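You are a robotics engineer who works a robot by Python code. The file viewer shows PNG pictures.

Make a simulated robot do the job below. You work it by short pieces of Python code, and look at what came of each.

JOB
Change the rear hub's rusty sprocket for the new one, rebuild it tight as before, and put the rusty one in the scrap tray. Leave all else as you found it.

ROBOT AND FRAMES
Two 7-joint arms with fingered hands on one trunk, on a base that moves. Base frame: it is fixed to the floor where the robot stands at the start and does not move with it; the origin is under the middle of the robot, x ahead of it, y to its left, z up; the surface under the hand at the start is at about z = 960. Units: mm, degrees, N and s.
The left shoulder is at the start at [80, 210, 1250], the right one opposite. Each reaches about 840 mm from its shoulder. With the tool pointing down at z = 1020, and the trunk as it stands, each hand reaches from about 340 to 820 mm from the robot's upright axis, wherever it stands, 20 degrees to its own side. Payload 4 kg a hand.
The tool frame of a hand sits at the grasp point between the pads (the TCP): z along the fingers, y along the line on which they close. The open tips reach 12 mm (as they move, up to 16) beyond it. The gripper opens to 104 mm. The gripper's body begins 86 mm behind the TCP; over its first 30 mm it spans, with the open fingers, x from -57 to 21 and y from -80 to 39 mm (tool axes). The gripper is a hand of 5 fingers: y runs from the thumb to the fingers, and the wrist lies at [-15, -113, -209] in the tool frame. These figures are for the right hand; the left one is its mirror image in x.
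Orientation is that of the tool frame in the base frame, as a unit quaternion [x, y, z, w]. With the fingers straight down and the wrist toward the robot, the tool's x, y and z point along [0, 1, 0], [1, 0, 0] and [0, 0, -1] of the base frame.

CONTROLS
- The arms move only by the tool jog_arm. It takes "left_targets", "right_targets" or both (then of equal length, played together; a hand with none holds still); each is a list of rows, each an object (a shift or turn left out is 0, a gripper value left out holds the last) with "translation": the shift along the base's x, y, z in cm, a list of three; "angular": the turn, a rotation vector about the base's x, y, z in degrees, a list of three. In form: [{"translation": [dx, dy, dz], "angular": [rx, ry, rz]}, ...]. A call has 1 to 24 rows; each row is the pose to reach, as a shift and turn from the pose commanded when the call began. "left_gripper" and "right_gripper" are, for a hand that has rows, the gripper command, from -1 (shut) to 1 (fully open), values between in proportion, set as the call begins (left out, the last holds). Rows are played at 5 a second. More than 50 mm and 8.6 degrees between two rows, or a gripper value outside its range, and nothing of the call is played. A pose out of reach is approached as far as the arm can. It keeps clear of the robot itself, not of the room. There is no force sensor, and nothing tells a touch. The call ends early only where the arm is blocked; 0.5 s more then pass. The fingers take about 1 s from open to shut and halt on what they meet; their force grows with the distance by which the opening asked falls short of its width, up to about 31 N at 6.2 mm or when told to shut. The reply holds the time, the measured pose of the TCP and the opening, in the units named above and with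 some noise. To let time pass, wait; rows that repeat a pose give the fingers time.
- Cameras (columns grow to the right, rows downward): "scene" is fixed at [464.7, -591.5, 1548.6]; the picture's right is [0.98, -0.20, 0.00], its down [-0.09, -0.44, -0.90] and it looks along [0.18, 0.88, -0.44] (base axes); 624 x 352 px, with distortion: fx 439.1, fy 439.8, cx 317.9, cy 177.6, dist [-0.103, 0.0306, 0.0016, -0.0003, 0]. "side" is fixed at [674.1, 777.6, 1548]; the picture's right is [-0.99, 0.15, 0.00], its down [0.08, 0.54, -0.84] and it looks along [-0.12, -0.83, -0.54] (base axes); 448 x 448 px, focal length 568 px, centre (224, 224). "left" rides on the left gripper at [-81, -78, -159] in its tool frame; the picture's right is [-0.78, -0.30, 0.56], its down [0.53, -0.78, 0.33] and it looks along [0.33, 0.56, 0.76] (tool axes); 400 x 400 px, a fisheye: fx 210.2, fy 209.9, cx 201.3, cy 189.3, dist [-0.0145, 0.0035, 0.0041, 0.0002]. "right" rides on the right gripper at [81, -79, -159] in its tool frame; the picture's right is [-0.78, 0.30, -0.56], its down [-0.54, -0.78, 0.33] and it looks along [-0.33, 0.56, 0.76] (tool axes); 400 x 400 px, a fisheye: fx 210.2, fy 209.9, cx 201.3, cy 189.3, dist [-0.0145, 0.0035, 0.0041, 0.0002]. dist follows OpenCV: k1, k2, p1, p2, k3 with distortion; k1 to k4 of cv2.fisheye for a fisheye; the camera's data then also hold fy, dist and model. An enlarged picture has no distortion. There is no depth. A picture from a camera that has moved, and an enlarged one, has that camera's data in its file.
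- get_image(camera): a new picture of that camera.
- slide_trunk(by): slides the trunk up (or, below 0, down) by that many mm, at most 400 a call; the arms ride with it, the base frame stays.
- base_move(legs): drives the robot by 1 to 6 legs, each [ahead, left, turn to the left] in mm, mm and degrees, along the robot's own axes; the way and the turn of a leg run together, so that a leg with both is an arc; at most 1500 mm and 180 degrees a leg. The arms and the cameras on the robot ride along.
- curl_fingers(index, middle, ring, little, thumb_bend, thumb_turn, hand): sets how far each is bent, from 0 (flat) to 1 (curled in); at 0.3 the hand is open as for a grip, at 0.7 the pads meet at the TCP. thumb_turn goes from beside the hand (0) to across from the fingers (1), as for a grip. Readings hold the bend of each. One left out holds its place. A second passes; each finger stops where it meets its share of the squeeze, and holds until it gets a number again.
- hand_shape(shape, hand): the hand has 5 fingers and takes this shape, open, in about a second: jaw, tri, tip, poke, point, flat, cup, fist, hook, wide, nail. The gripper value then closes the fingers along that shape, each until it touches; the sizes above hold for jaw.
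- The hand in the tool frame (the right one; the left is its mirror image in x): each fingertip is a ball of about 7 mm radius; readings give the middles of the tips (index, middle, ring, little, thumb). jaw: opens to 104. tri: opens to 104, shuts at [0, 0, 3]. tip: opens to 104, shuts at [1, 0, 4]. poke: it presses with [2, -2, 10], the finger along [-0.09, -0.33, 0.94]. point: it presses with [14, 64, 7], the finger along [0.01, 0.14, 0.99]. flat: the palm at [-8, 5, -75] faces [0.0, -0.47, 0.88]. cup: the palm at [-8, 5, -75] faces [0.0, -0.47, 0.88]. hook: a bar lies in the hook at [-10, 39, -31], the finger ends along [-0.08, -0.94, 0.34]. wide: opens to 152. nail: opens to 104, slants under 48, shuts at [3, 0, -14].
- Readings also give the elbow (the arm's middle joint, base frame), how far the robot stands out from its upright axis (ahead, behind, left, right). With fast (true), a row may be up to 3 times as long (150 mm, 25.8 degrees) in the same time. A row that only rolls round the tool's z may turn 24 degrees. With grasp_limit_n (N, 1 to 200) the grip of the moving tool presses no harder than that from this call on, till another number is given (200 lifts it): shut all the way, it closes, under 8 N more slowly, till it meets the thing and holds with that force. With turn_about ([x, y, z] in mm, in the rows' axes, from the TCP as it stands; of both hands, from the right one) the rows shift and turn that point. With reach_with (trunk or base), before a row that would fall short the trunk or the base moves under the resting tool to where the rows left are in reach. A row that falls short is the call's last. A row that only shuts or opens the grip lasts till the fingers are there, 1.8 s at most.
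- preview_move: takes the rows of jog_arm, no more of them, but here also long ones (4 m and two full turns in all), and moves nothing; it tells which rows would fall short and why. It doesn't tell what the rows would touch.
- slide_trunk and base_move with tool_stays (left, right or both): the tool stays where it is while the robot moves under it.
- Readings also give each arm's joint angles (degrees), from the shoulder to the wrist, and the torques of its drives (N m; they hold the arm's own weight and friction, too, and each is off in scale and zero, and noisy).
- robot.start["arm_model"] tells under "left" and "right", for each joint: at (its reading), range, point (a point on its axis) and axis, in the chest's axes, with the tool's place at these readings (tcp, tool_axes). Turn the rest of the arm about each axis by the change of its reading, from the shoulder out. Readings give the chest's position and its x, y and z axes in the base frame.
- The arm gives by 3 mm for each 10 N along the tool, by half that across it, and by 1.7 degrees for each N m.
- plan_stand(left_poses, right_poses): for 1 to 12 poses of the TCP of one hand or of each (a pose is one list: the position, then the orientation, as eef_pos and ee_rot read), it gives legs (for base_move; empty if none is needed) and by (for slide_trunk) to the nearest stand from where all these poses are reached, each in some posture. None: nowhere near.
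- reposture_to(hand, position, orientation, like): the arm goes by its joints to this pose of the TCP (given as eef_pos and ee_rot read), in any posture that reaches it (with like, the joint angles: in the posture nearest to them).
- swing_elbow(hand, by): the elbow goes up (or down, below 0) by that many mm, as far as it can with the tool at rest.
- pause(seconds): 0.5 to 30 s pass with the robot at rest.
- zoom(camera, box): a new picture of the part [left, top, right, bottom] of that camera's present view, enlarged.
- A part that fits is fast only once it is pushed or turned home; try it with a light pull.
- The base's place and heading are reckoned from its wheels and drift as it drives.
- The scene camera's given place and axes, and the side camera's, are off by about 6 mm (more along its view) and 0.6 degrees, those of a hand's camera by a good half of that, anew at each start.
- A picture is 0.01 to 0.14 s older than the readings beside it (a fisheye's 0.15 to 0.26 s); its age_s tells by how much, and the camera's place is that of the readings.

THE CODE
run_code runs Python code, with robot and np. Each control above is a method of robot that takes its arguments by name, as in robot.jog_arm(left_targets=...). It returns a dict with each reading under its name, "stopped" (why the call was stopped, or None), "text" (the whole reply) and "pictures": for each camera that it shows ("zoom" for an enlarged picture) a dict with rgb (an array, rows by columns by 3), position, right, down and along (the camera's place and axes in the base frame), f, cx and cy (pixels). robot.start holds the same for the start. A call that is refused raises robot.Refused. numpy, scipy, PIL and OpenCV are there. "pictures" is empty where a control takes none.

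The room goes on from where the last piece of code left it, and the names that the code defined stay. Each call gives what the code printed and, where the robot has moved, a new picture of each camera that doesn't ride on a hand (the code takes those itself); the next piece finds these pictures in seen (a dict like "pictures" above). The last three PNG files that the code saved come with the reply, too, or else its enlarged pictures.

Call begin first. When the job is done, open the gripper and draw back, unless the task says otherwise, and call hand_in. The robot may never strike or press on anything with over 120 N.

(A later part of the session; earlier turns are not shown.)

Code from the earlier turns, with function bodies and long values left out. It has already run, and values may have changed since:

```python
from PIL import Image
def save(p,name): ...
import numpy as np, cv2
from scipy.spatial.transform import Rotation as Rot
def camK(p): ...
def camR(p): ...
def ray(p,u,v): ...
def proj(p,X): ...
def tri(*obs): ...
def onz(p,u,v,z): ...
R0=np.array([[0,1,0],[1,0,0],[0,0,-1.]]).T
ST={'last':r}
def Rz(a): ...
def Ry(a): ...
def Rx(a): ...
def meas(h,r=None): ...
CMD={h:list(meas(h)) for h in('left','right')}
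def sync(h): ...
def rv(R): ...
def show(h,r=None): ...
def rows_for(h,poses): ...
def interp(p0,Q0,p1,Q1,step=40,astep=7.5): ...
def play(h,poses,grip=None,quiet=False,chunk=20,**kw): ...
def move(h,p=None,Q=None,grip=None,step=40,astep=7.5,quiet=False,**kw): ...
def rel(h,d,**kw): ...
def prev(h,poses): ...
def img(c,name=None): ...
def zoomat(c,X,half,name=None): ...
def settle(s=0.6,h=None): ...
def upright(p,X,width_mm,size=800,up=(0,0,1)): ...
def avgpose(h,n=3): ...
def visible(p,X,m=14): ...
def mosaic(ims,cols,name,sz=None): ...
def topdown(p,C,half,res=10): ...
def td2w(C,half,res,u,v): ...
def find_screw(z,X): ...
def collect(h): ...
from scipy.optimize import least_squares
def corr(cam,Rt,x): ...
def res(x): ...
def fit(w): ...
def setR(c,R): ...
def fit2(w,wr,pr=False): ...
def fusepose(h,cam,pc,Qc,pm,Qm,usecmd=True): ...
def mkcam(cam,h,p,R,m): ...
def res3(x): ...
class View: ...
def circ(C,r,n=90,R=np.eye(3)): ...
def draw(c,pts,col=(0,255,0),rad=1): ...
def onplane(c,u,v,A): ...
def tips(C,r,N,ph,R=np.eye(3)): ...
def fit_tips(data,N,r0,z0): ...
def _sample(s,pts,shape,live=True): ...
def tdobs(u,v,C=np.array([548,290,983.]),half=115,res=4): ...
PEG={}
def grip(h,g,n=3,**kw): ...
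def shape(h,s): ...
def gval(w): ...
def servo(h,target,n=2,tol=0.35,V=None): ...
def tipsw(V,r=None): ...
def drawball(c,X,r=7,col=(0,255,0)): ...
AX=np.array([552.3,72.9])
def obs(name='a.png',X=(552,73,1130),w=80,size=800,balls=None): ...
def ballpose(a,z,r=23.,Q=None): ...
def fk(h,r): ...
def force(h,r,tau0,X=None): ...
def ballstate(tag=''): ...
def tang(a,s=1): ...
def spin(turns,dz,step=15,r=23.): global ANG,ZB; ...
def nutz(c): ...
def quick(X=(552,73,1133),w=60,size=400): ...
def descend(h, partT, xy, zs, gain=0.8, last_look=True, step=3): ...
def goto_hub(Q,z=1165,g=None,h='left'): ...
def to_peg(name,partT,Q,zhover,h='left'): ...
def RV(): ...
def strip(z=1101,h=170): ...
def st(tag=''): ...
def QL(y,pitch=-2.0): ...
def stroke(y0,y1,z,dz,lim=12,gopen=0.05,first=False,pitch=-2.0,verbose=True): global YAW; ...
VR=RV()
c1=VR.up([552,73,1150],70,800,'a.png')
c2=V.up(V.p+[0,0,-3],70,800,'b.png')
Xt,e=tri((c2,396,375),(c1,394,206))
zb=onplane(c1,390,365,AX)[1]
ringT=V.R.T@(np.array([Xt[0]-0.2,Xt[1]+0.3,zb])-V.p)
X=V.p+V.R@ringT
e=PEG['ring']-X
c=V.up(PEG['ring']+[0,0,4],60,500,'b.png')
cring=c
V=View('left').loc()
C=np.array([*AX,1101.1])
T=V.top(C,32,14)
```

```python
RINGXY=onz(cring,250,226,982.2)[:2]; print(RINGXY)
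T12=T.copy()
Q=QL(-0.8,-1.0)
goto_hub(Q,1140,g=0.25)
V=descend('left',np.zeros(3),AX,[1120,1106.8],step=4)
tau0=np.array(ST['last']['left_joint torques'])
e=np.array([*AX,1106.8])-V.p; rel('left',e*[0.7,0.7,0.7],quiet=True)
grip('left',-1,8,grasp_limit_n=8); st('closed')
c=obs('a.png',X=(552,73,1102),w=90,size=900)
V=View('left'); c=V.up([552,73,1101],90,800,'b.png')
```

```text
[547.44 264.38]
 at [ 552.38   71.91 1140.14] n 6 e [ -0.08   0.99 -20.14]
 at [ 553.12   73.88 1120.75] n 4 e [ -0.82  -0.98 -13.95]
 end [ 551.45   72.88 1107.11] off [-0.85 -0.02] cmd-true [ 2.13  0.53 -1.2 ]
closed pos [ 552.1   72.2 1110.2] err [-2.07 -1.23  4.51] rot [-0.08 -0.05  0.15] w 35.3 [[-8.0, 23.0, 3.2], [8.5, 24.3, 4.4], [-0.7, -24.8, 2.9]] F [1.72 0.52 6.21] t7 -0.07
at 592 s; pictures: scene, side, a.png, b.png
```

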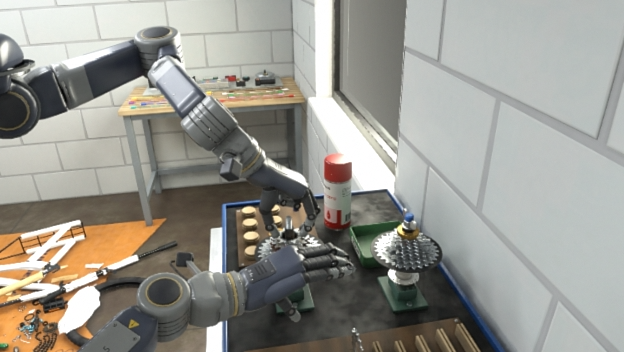

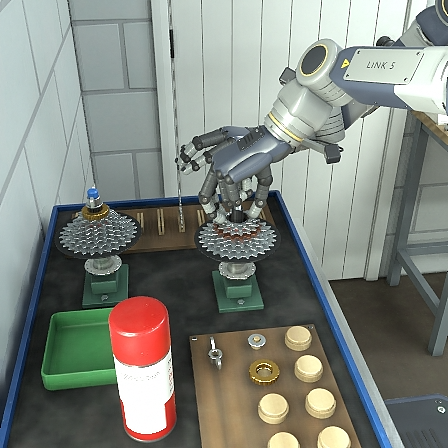

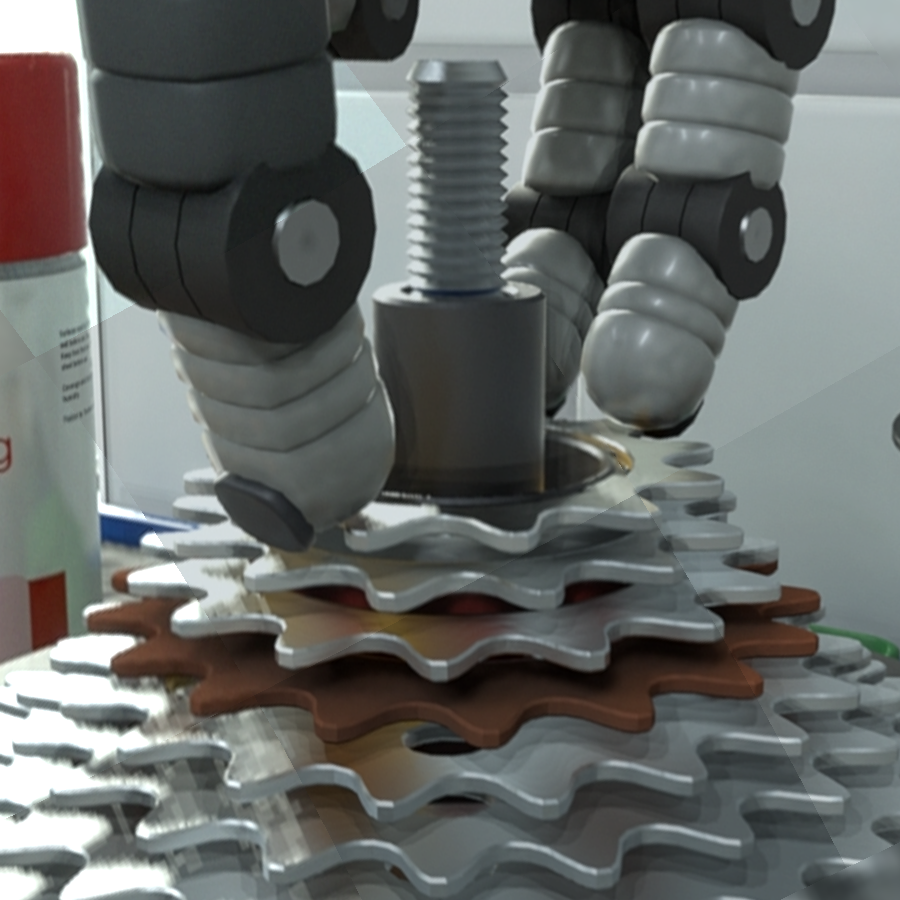

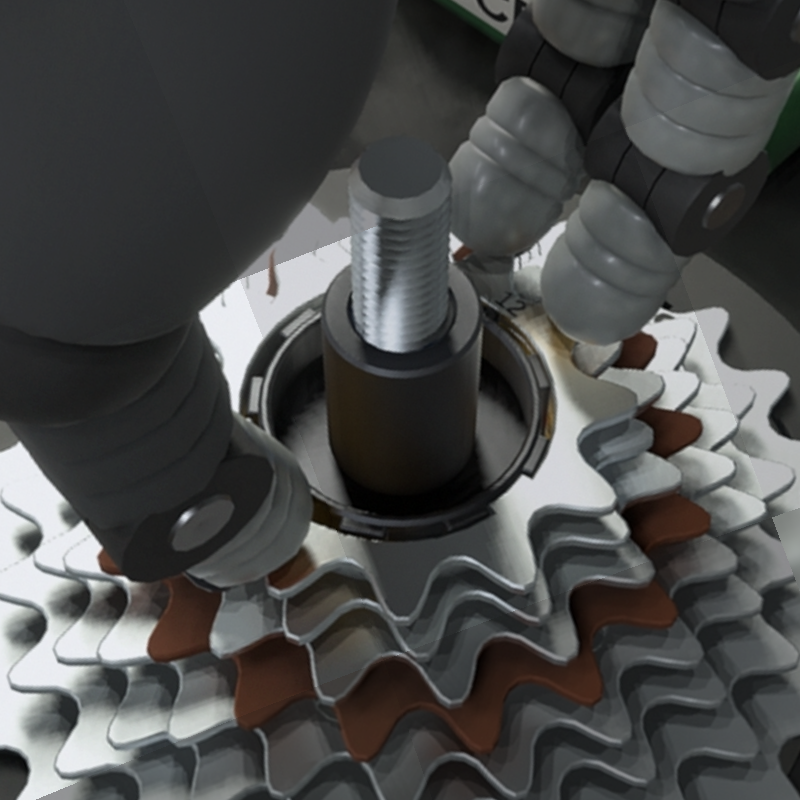

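```python
V.loc(); ca=View('right',wait=0); 
cA=ca.up((552,73,1102),90,900); cB=V.up([552,73,1101],90,800)
for cc in (cA,cB):
    for X in tipsw(V)[[0,1,4]]: drawball(cc,X)
    draw(cc,tips([*AX,1101.1],26.6,12,14.0),(255,0,0),2); draw(cc,circ([*AX,1117.8],8.5,30),(255,0,0)); draw(cc,circ([*AX,1140.1],3.8,20),(255,0,0))
save(cA,'a.png'); save(cB,'b.png'); print(tipsw(V)[[0,1,4]]-[*AX,0]); print(ST['last']['left_bend'])
```

```text
left loc ['r1', 'r3', 'p2', 'p3'] shift [ 0.63  0.21 -0.19  0.03 -0.01 -0.09] res 0.861498708713075 tcp [ 552.95   73.14 1110.  ]
[[  23.61   -8.04 1107.24]
 [  25.13    8.45 1106.08]
 [ -24.1    -0.15 1106.63]]
[0.58, 0.56, 1.0, 1.0, 0.56, 1.0]
at 592 s; pictures: a.png, b.png
```

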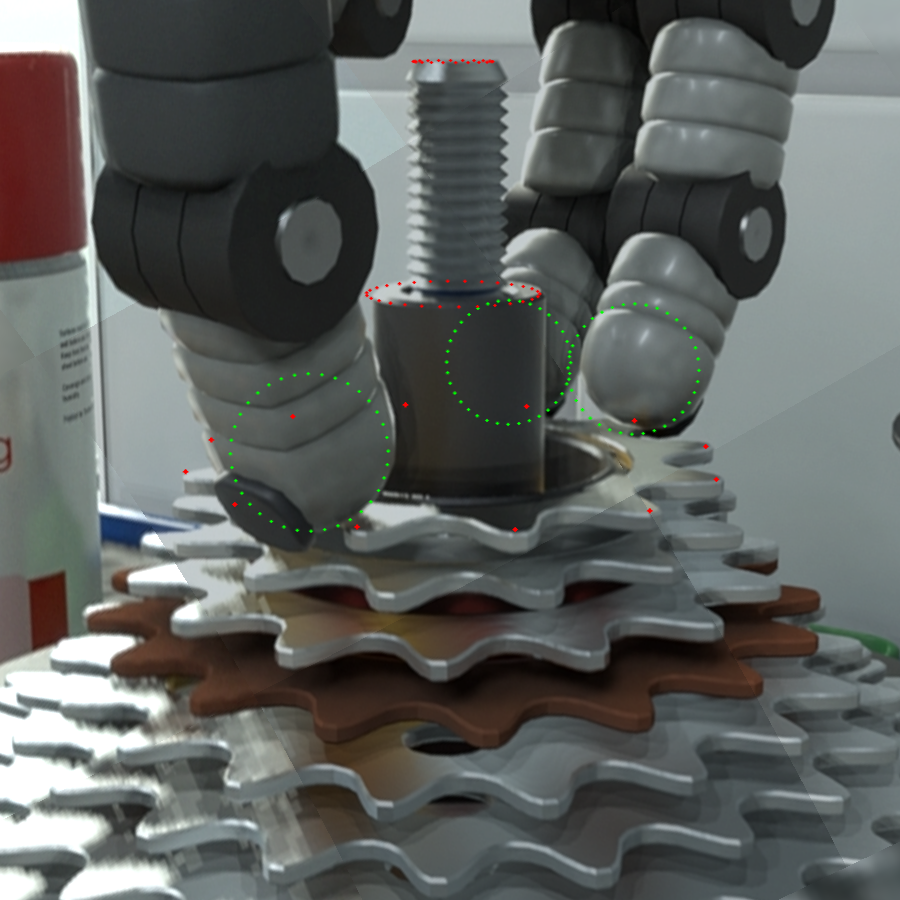

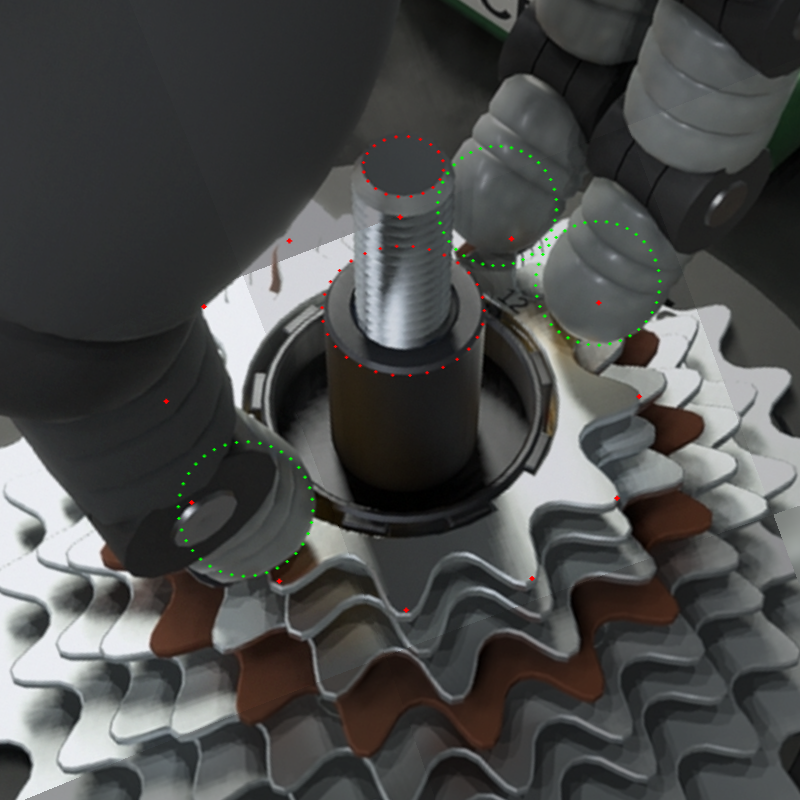

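```python
grip('left',0.2,4); st('open')
V=View('left').loc()
ims=[]
for w in(54,50,46,42):
    grip('left',gval(w),6,grasp_limit_n=4); st(w)
    ims.append(RV().up([*AX,1103],80,750,hgt=330)['rgb'])
mosaic(ims,2,'a.png')
```

```text
open pos [ 553.1   72.4 1107.2] err [-1.07 -1.03  1.51] rot [0.17 0.03 0.15] w 62.8 [[-7.5, 38.4, 3.3], [9.7, 38.6, 4.3], [-0.4, -39.3, 2.2]] F [ 0.49 -0.1  -0.35] t7 0.02
left loc ['r1', 'r3', 'p2', 'p3'] shift [-0.38  0.79  0.32  0.02  0.    0.  ] res 0.6364866908576847 tcp [ 552.09   73.14 1107.01]
54 pos [ 553.    72.4 1107.1] err [-1.17 -1.03  1.41] rot [0.17 0.03 0.15] w 53.8 [[-7.5, 33.4, 3.6], [9.0, 33.9, 4.2], [-0.2, -34.9, 3.1]] F [-0.05 -0.    0.15] t7 0.05
50 pos [ 553.    72.4 1107.1] err [-1.17 -1.03  1.41] rot [0.17 0.03 0.15] w 49.7 [[-7.7, 31.8, 4.5], [9.1, 32.0, 4.3], [-0.4, -33.3, 2.5]] F [ 0.16 -0.11  0.24] t7 -0.01
46 pos [ 552.5   74.2 1108.1] err [-1.67  0.77  2.41] rot [ 0.   -0.13  0.15] w 45.4 [[-9.8, 29.8, 3.7], [8.6, 30.7, 3.4], [-0.1, -30.9, 3.3]] F [-0.4   0.31  2.97] t7 -0.03
42 pos [ 552.1   74.  1108.6] err [-2.07  0.57  2.91] rot [ 0.   -0.13  0.15] w 44.6 [[-9.4, 28.8, 4.6], [8.9, 29.4, 3.6], [0.6, -29.8, 2.9]] F [-0.62  0.21  3.45] t7 -0.04
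at 600 s; pictures: scene, side, a.png
```

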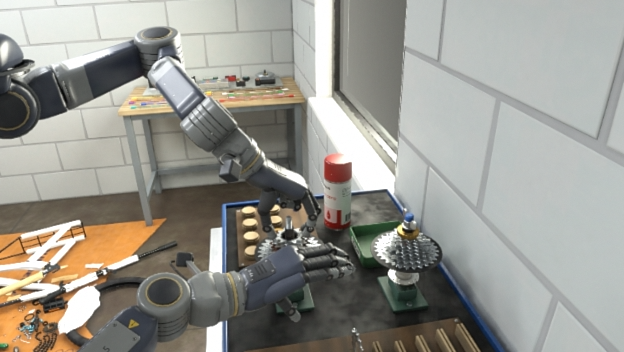

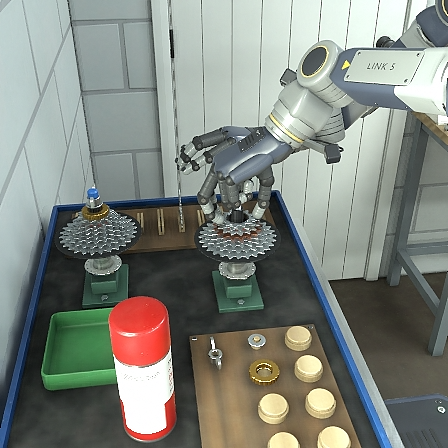

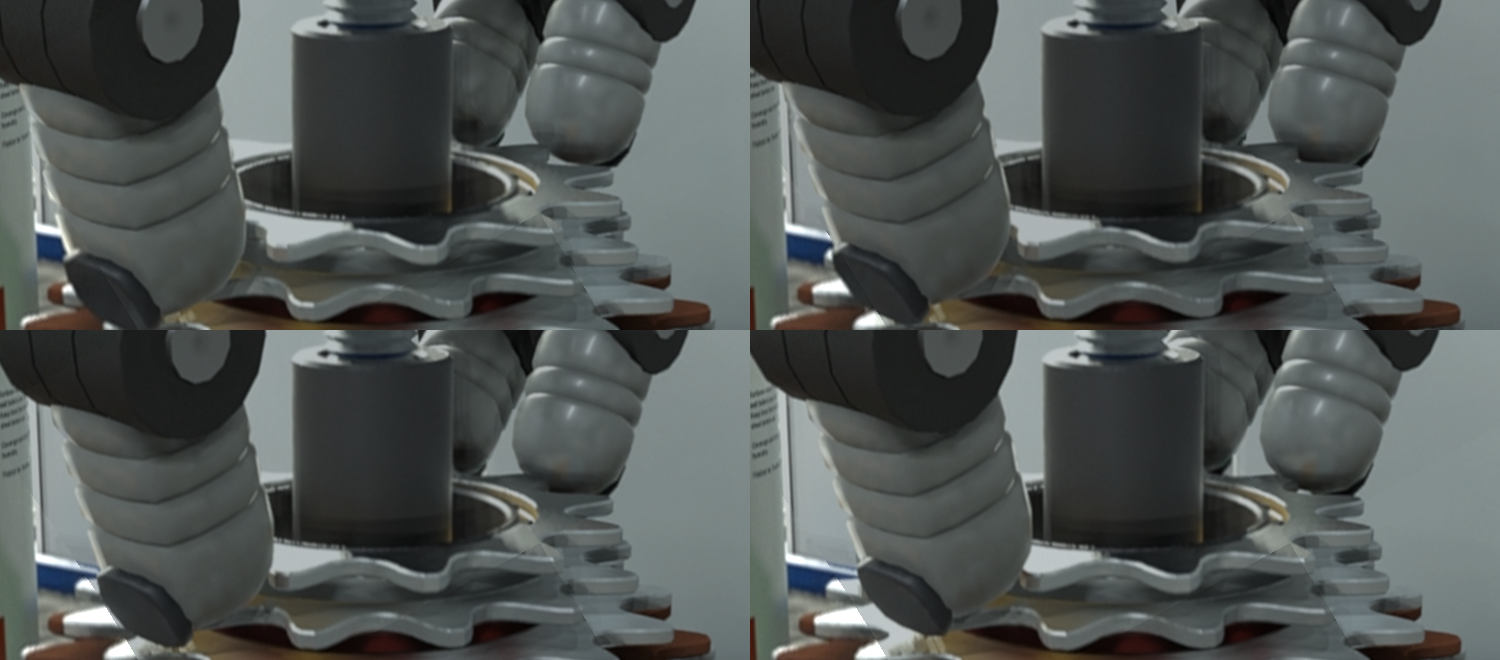

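```python
grip('left',gval(56),4)
move('left',CMD['left'][0]+[0,0,-2],QL(-0.8,-0.5),step=1,quiet=True); st('open')
V=View('left').loc(); print(tipsw(V)[[0,1,4]]-[*AX,1100.3])
ims=[RV().up([*AX,1103],80,750,hgt=400)['rgb']]
for w in(50,46,42):
    grip('left',gval(w),6,grasp_limit_n=4); st(w)
    ims.append(RV().up([*AX,1103],80,750,hgt=400)['rgb'])
mosaic(ims,2,'a.png')
V=View('left').loc(); print(tipsw(V)[[0,1,4]]-[*AX,1100.3])
```

```text
open pos [ 552.7   73.3 1103.8] err [-1.47 -0.13  0.11] rot [ 0.16 -0.15  0.15] w 55.1 [[-9.4, 33.9, 3.7], [9.2, 34.8, 4.0], [0.0, -35.6, 3.5]] F [-0.31  0.26  0.62] t7 0.02
left loc ['r1', 'r3', 'p2', 'p3'] shift [-0.08  0.25  0.36  0.04  0.06  0.01] res 0.6360056739999604 tcp [ 552.27   73.47 1104.08]
[[ 33.78  -9.24   0.35]
 [ 34.91   9.35   0.1 ]
 [-35.6    1.02  -0.03]]
50 pos [ 552.7   73.3 1104. ] err [-1.47 -0.13  0.31] rot [ 0.25 -0.07  0.15] w 50.5 [[-8.4, 32.7, 4.0], [9.4, 30.9, 3.2], [-0.1, -34.2, 2.9]] F [ 0.71 -0.12 -0.23] t7 -0.01
46 pos [ 552.7   73.3 1104.1] err [-1.47 -0.13  0.41] rot [ 0.25 -0.07  0.15] w 47.5 [[-9.2, 30.8, 3.9], [9.4, 30.8, 3.9], [0.0, -31.2, 4.0]] F [-0.24  0.13  1.37] t7 0.07
42 pos [ 552.5   73.3 1104.2] err [-1.67 -0.13  0.51] rot [ 0.16 -0.15  0.15] w 46.9 [[-9.2, 30.8, 3.9], [9.8, 30.5, 3.0], [0.0, -31.2, 4.0]] F [-0.42  0.12  1.37] t7 0.03
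left loc ['r1', 'r3', 'p2', 'p3'] shift [-0.19  0.17  0.49  0.08  0.07  0.01] res 0.8311299195781565 tcp [ 552.12   73.37 1104.43]
[[ 30.53  -9.1    0.48]
 [ 30.46   9.9    1.43]
 [-31.34   0.86  -0.15]]
at 609 s; pictures: scene, side, a.png
```

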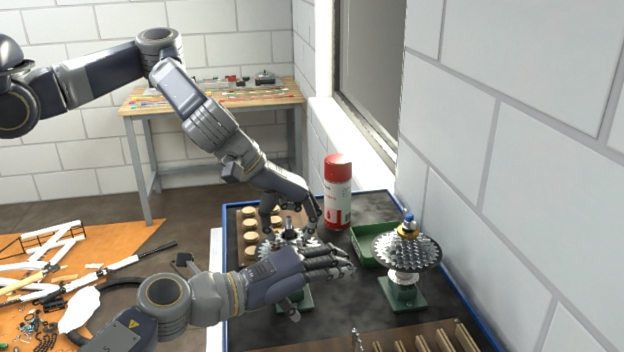

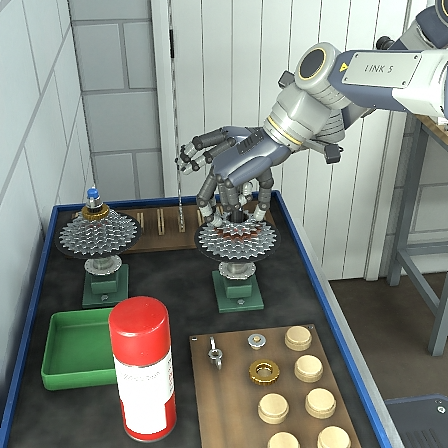

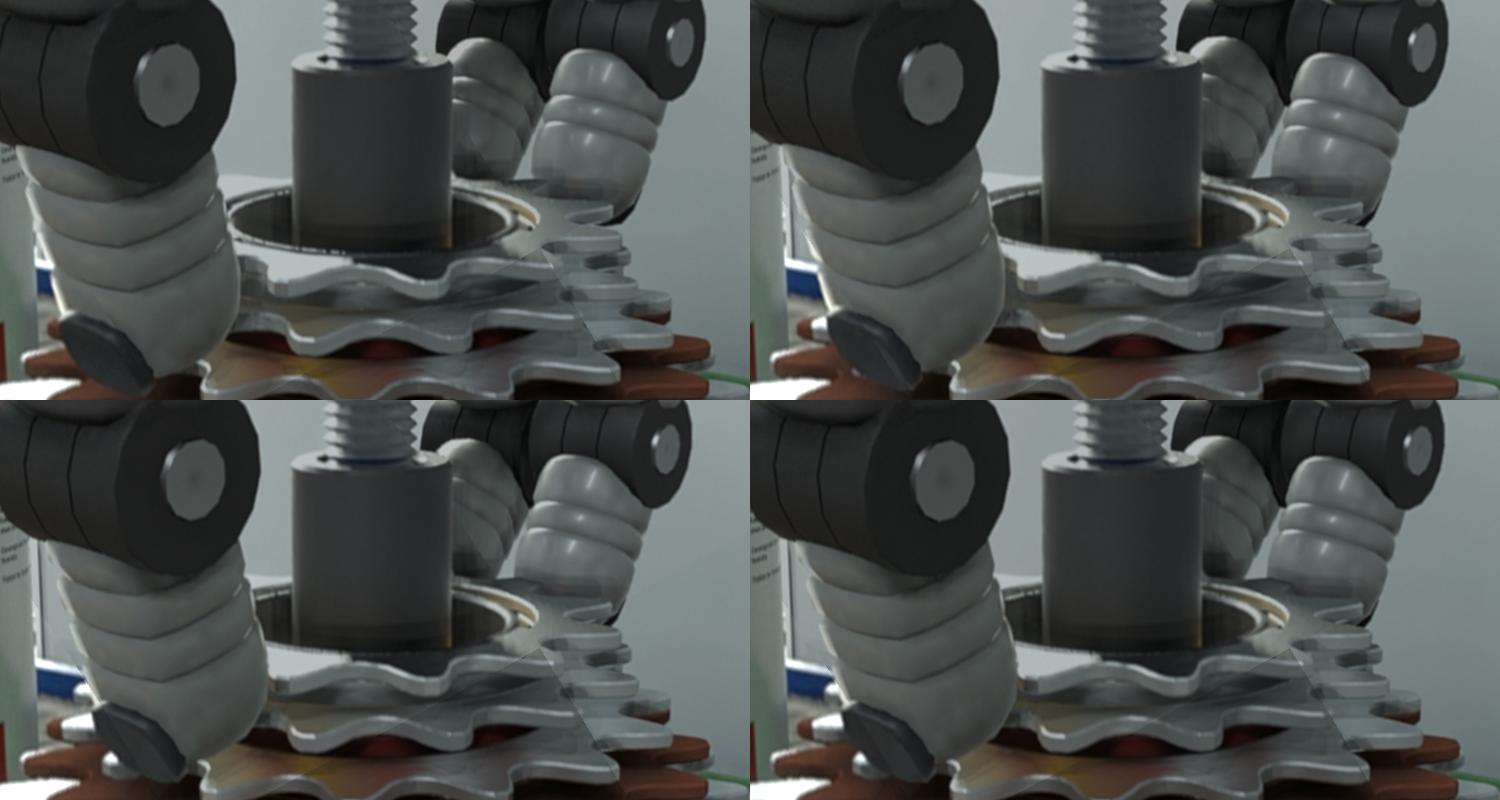

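```python
ims=[]
for k in range(4):
    rel('left',[0,0,1.5],step=0.75,quiet=True); st(k)
    ims.append(RV().up([*AX,1103],80,750,hgt=400)['rgb'])
mosaic(ims,2,'a.png')
```

```text
0 pos [ 552.3   73.3 1106.2] err [-1.87 -0.13  1.01] rot [ 0.16 -0.15  0.15] w 46.4 [[-8.9, 29.7, 3.7], [9.8, 30.5, 3.0], [0.0, -31.2, 4.0]] F [ 0.52 -0.4  -1.44] t7 0.0
1 pos [ 551.7   72.1 1108.3] err [-2.47 -1.33  1.61] rot [ 0.16 -0.15  0.15] w 45.4 [[-8.7, 29.2, 3.7], [10.1, 29.4, 4.2], [0.1, -29.9, 2.6]] F [ 0.38 -0.05  2.05] t7 -0.06
2 pos [ 552.9   73.6 1109. ] err [-1.27  0.17  0.81] rot [ 0.16 -0.15  0.15] w 42.4 [[-8.7, 29.2, 3.7], [9.1, 29.2, 4.1], [-0.6, -26.0, 2.2]] F [ 3.08 -0.25  1.35] t7 -0.05
3 pos [ 552.9   73.7 1110.2] err [-1.27  0.27  0.51] rot [ 0.25 -0.07  0.15] w 42.2 [[-8.9, 27.5, 3.6], [8.8, 28.3, 3.6], [0.3, -29.4, 2.6]] F [-0.16  0.33  1.38] t7 0.02
at 612 s; pictures: scene, side, a.png
```

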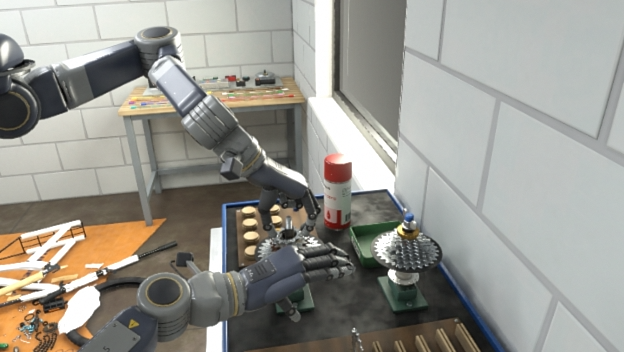

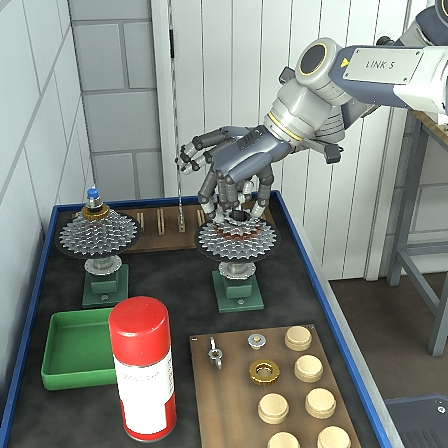

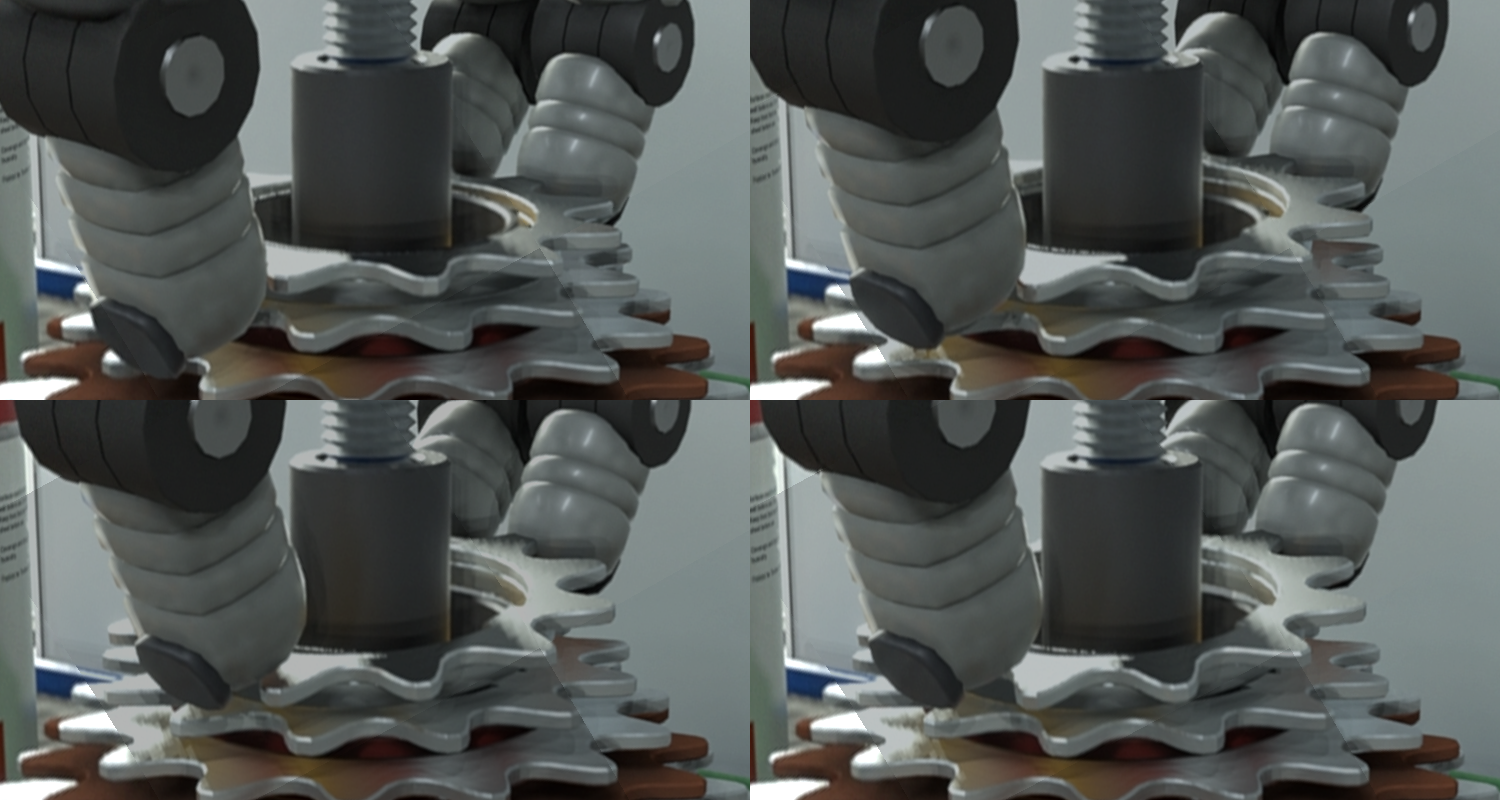

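```python
rel('left',[0,0,-4.5],step=0.75,quiet=True); st()
ims=[RV().up([*AX,1103],80,750,hgt=400)['rgb']]
grip('left',gval(58),5); st()
ims.append(RV().up([*AX,1103],80,750,hgt=400)['rgb']); mosaic(ims,2,'a.png')
V=View('left').loc(); c=V.up([552,73,1101],80,800,'b.png')
```

```text
pos [ 552.5   73.3 1108.3] err [-1.67 -0.13  3.11] rot [ 0.25 -0.07  0.15] w 42.6 [[-8.9, 27.5, 3.6], [8.8, 28.3, 3.6], [-0.4, -29.7, 3.6]] F [-0.69  0.39  4.86] t7 0.03
 pos [ 551.8   72.3 1105.2] err [-2.37 -1.13  0.01] rot [ 0.25 -0.07  0.15] w 58.3 [[-9.1, 36.3, 3.7], [8.9, 36.0, 4.0], [-0.5, -37.8, 3.2]] F [0.32 0.18 0.13] t7 0.03
left loc ['r1', 'r3', 'p2', 'p3'] shift [ 0.15  0.61  0.3   0.02  0.02 -0.01] res 0.5575213368217713 tcp [ 552.02   73.06 1105.58]
at 616 s; pictures: scene, side, a.png, b.png
```

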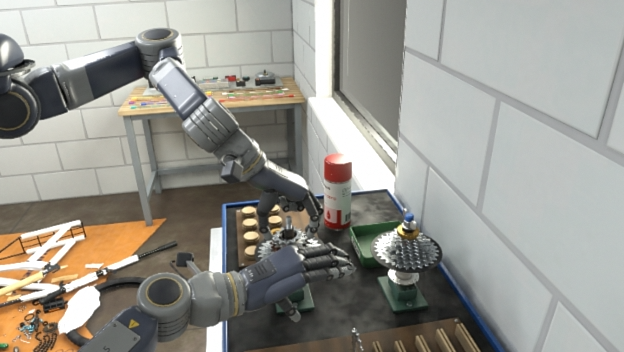

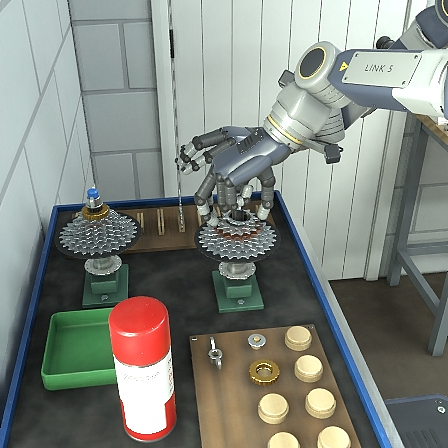

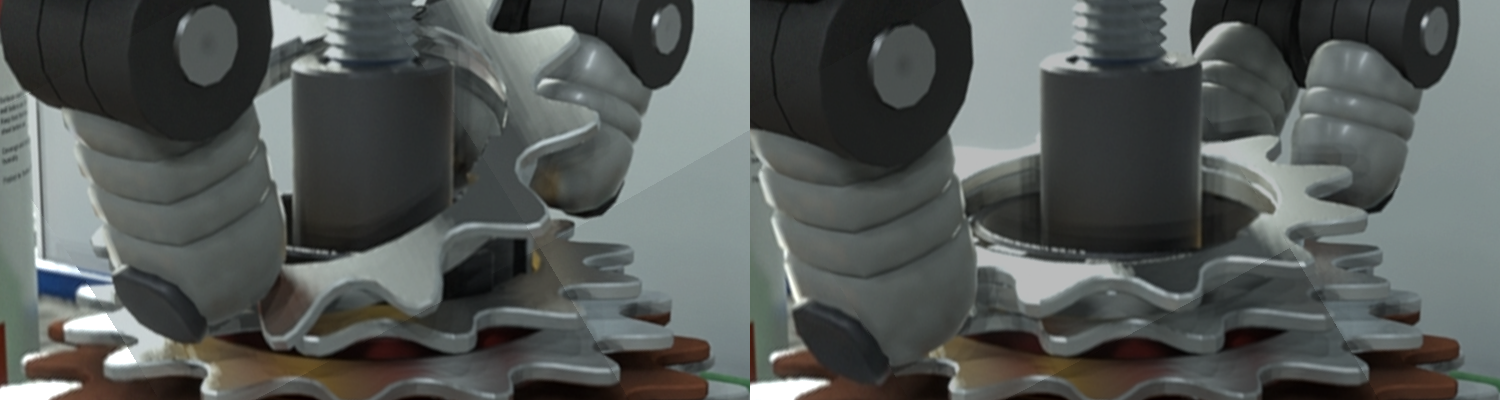

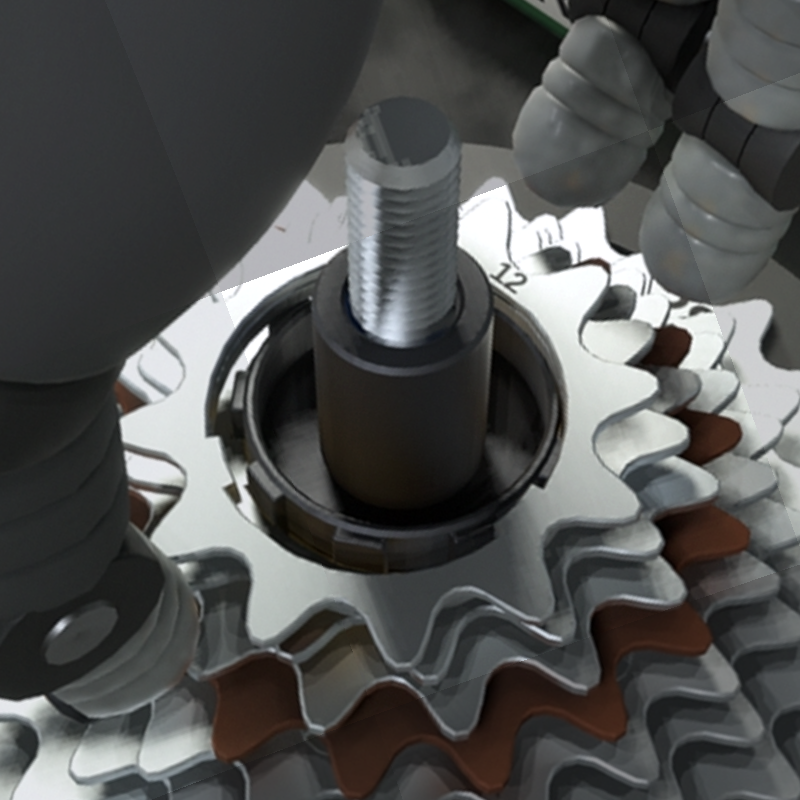

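```python
cB=c
rel('left',[0,0,45],step=5,quiet=True)
V=View('left').loc(); cB=V.up([550,73,1102],70,900,'b.png')
cA=RV().up([550,73,1102],70,900,'a.png',hgt=500)
```

```text
left loc ['r1', 'r3', 'r4', 'p2', 'p3', 'p4'] shift [-0.29 -0.06 -0.08  0.02  0.02  0.01] res 1.2347104957802724 tcp [ 550.87   72.51 1150.96]
at 618 s; pictures: scene, side, b.png, a.png
```

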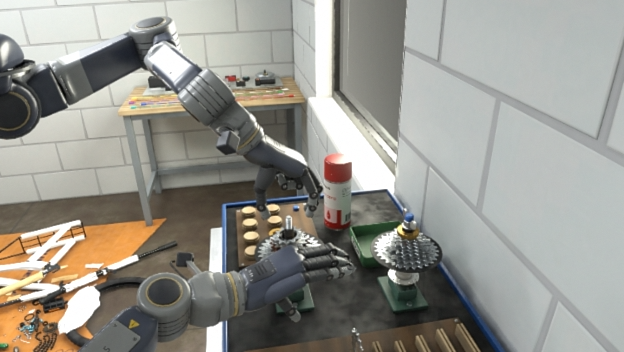

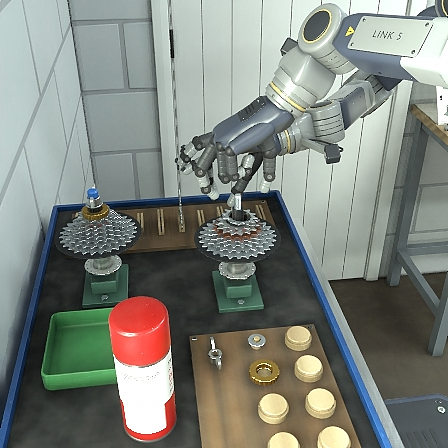

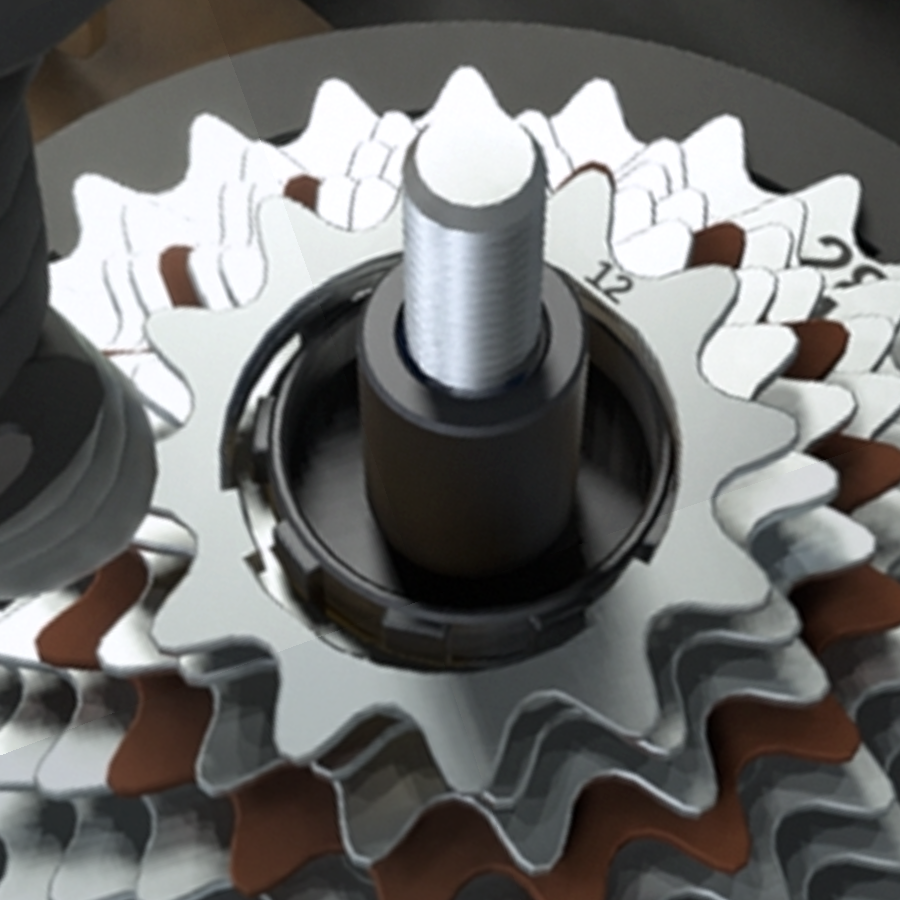

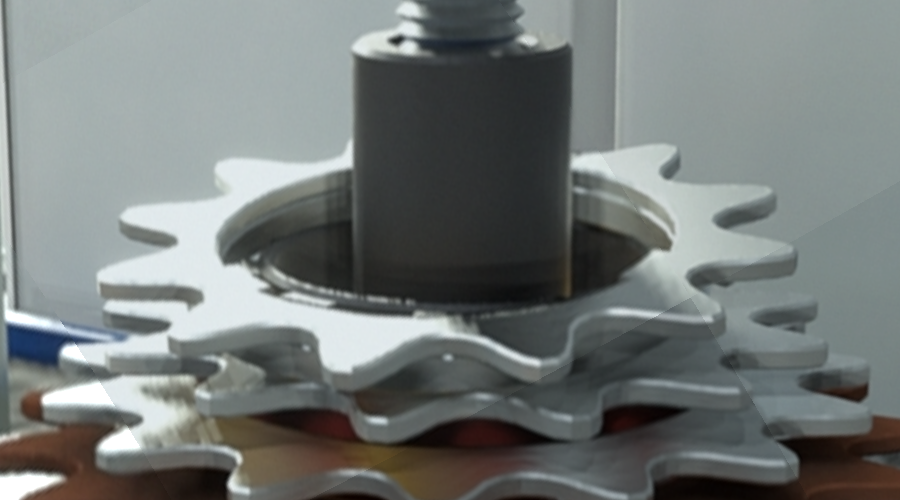

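```python
print(proj(cA,[[*AX,1117.5]]),proj(cB,[[*AX,1140.1]]))
def shiftcam(c,X,uv):
    d=np.array(uv)-proj(c,X)[0]; c=dict(c); c['cx']=c['cx']+d[0]; c['cy']=c['cy']+d[1]; print('shift px',d); return c
cA2=shiftcam(cA,[*AX,1117.5],(462.5,45))
def posefit(data,r,C0,R0_=np.eye(3),pr=True):
    # data: list of (cam,[(angle,u,v),...]); returns centre (top face) and rotation
    def f(x):
        R=Rot.from_rotvec(np.radians(x[3:])).as_matrix()@R0_; out=[]
        for c,pts in data:
            a=np.radians([p[0] for p in pts]); X=x[:3]+np.c_[r*np.cos(a),r*np.sin(a),0*a]@R.T
            out+=list((proj(c,X)-np.array([p[1:] for p in pts])).ravel())
        return out
    q=least_squares(f,np.r_[C0,0,0,0],loss='soft_l1',f_scale=3)
    if pr: print('centre',q.x[:3],'rot',q.x[3:],'rms px',np.sqrt(np.mean(q.fun**2)).round(2))
    return q.x[:3],Rot.from_rotvec(np.radians(q.x[3:])).as_matrix()@R0_
dB=[(15,600,173),(-15,735,272),(-45,795,428),(-75,765,597),(-105,645,733),(-135,470,790),(-165,293,757),(165,157,643),(105,150,322),(75,268,200)]
dA=[(195,338,372),(225,550,366),(255,716,318),(285,793,250),(315,770,190),(345,668,146),(165,175,340),(135,98,275),(105,124,213),(75,222,161)]
C12,R12=posefit([(cB,dB),(cA2,dA)],26.5,[550,73,1103]); posefit([(cB,dB)],26.5,[550,73,1103]); posefit([(cA2,dA)],26.5,[550,73,1103])
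print(tips(C12,26.6,12,15,R12))
```

```text
[[467.08  48.62]] [[475.03 157.43]]
shift px [-4.58 -3.62]
centre [ 548.99   72.17 1103.49] rot [ 2.24 -8.02  2.24] rms px 2.67
centre [ 548.77   71.8  1104.27] rot [ 2.3  -8.77  2.15] rms px 1.07
centre [ 547.48   71.43 1103.84] rot [ 2.   -7.63  2.15] rms px 1.47
[[ 574.12   79.97 1107.34]
 [ 566.81   91.63 1106.81]
 [ 554.73   98.07 1105.39]
 [ 541.1    97.57 1103.45]
 [ 529.59   90.26 1101.53]
 [ 523.28   78.11 1100.14]
 [ 523.85   64.36 1099.64]
 [ 531.16   52.7  1100.17]
 [ 543.25   46.26 1101.6 ]
 [ 556.87   46.76 1103.53]
 [ 568.38   54.07 1105.45]
 [ 574.7    66.23 1106.85]]
at 618 s; pictures: none, as the robot has not moved
```

```python
n12=R12[:,2]; Q=R12@QL(-90,-0.6); G=C12+n12*(-0.85+3.9)
grip('left',gval(62),2); move('left',[552,73,1165],quiet=True)
move('left',G+[1.7,0.3,0]+n12*45,Q,quiet=True); move('left',G+[1.7,0.3,0]+n12*22,step=6,quiet=True)
def approach(h,G,n,offs,gain=0.8,step=3):
    for o in offs:
        V=View(h).loc(False); e=G+n*o-V.p; el=e-n*(e@n); print(' at',V.p,'n',len(V.obs),'lat',el,'ax',round(e@n,2)); rel(h,el*gain+n*(e@n),step=step,quiet=True)
    V=View(h).loc(False); print(' end',V.p,'off',V.p-G-n*offs[-1],'cmd-true',CMD[h][0]-V.p); return V
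V=approach('left',G,n12,[8,0])
tau0=np.array(ST['last']['left_joint torques'])
print((tipsw(V)[[0,1,4]]-C12)@R12)
c=obs('a.png',X=(552,73,1102),w=100,size=900)
```

```text
at [ 546.63   71.53 1128.76] n 4 lat [-1.16 -0.42 -0.18] ax -14.3
 at [ 547.24   72.03 1113.91] n 4 lat [ 0.28 -0.3   0.03] ax -7.51
 end [ 548.17   72.53 1107.1 ] off [-0.39  0.49  0.59] cmd-true [ 1.36 -0.77 -0.53]
[[ -8.79 -37.05  -0.3 ]
 [  8.61 -37.69   0.5 ]
 [ -0.88  38.28   0.04]]
at 627 s; pictures: scene, side, a.png
```

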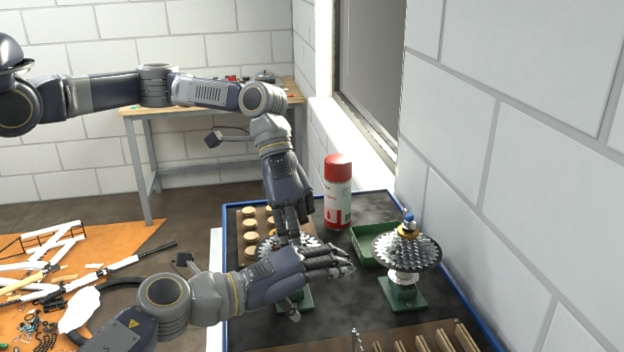

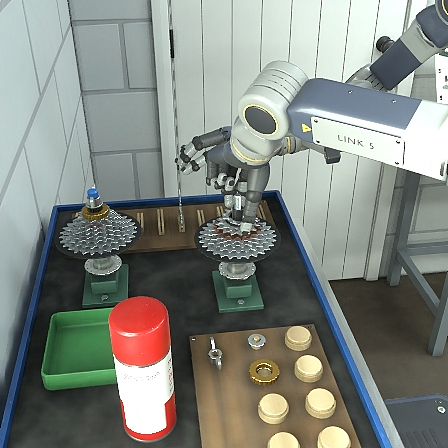

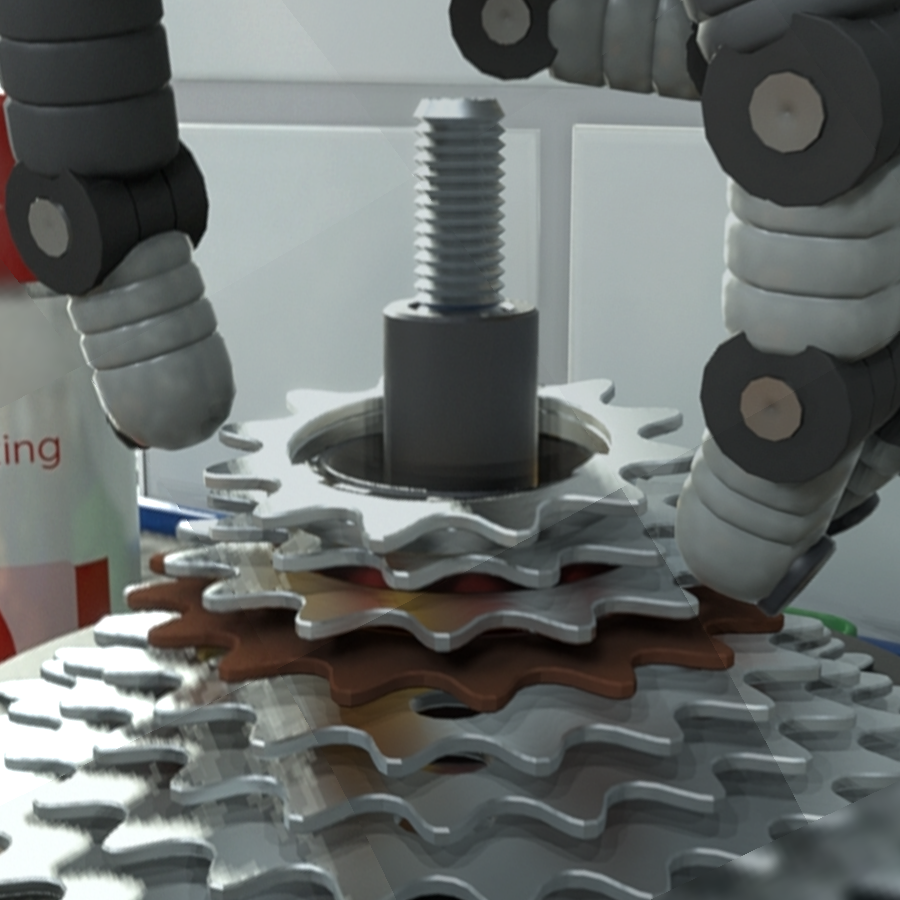

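```python
rel('left',-n12*0.8+[0.2,-0.2,0],quiet=True)
grip('left',gval(50),4,grasp_limit_n=4); st()
grip('left',-1,8,grasp_limit_n=5); st()
ims=[RV().up([*AX,1104],90,750,hgt=450)['rgb']]
rel('left',[0,0,4],step=1,quiet=True); st()
ims.append(RV().up([*AX,1104],90,750,hgt=450)['rgb']); mosaic(ims,2,'a.png')
```

```text
pos [ 548.2   72.6 1106.7] err [-1.65  1.01  0.92] rot [-0.15  0.12  0.08] w 50.0 [[-9.4, 32.2, 3.6], [7.7, 31.5, 3.3], [-0.7, -33.9, 3.0]] F [0.09 0.04 0.05] t7 -0.01
 pos [ 548.2   72.7 1106.8] err [-1.65  1.11  1.02] rot [-0.15  0.12  0.08] w 46.5 [[-9.5, 29.8, 3.5], [9.2, 31.0, 4.2], [0.0, -32.2, 3.6]] F [-0.09  0.28  0.48] t7 -0.01
 pos [ 547.3   72.  1110.4] err [-2.55  0.41  0.62] rot [-0.15  0.12  0.08] w 46.3 [[-9.5, 29.8, 3.5], [9.2, 31.0, 4.2], [0.0, -32.2, 3.6]] F [-0.22  0.03 -0.14] t7 -0.06
at 632 s; pictures: scene, side, a.png
```

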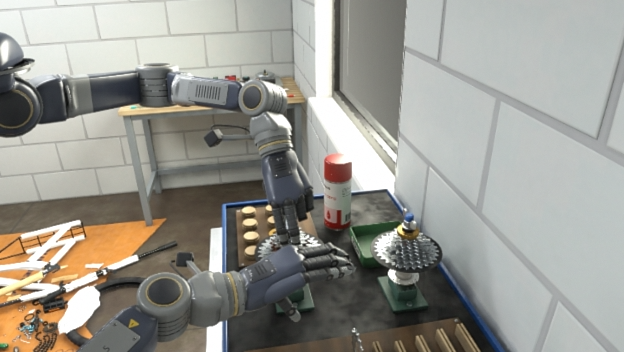

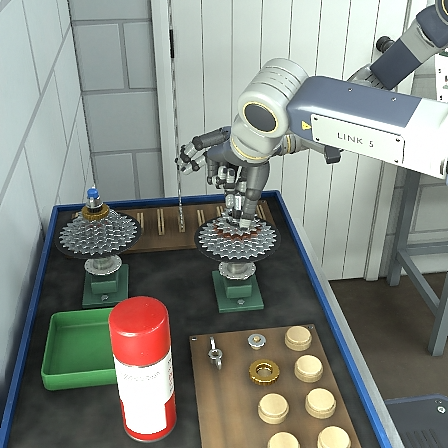

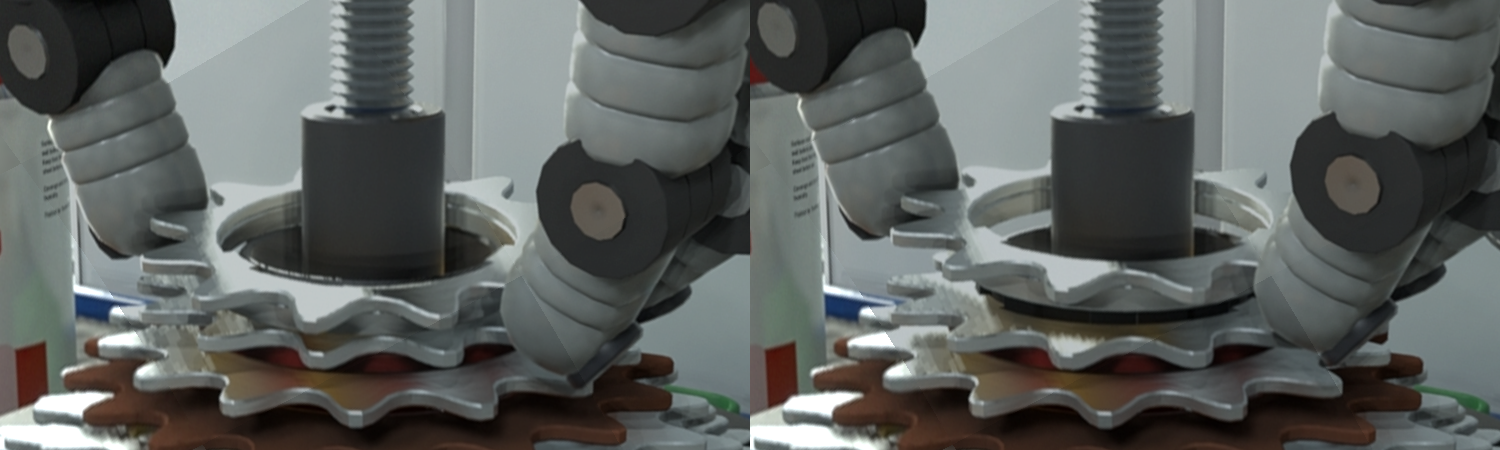

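```python
rel('left',[1,0,7],step=2,quiet=True)
Q12=QL(-90,-0.6)
move('left',[554,73.2,1124],Q12,step=3,astep=2,quiet=True); move('left',[554,73.2,1160],step=5,quiet=True); st()
V=View('left').loc(); cB=V.up(V.p+[0,0,-3],75,900,'b.png')
v=RV(); cA=v.up([*AX,1150],75,900,'a.png',hgt=500); cF=v.up([*AX,1100],50,1000,'c.png',hgt=500)
```

```text
pos [ 552.2   74.6 1160.7] err [-1.8  1.4  0.7] rot [ 0.26  0.11 -0.12] w 46.3 [[-9.5, 29.8, 3.5], [9.2, 31.0, 4.2], [0.0, -32.2, 3.6]] F [ 0.63 -0.71 -1.71] t7 0.02
left loc ['r1', 'r2', 'p1', 'p2'] shift [ 0.54 -0.29  0.48 -0.04 -0.01  0.07] res 0.430843564438564 tcp [ 552.27   73.84 1160.99]
at 637 s; pictures: scene, side, b.png, a.png, c.png
```

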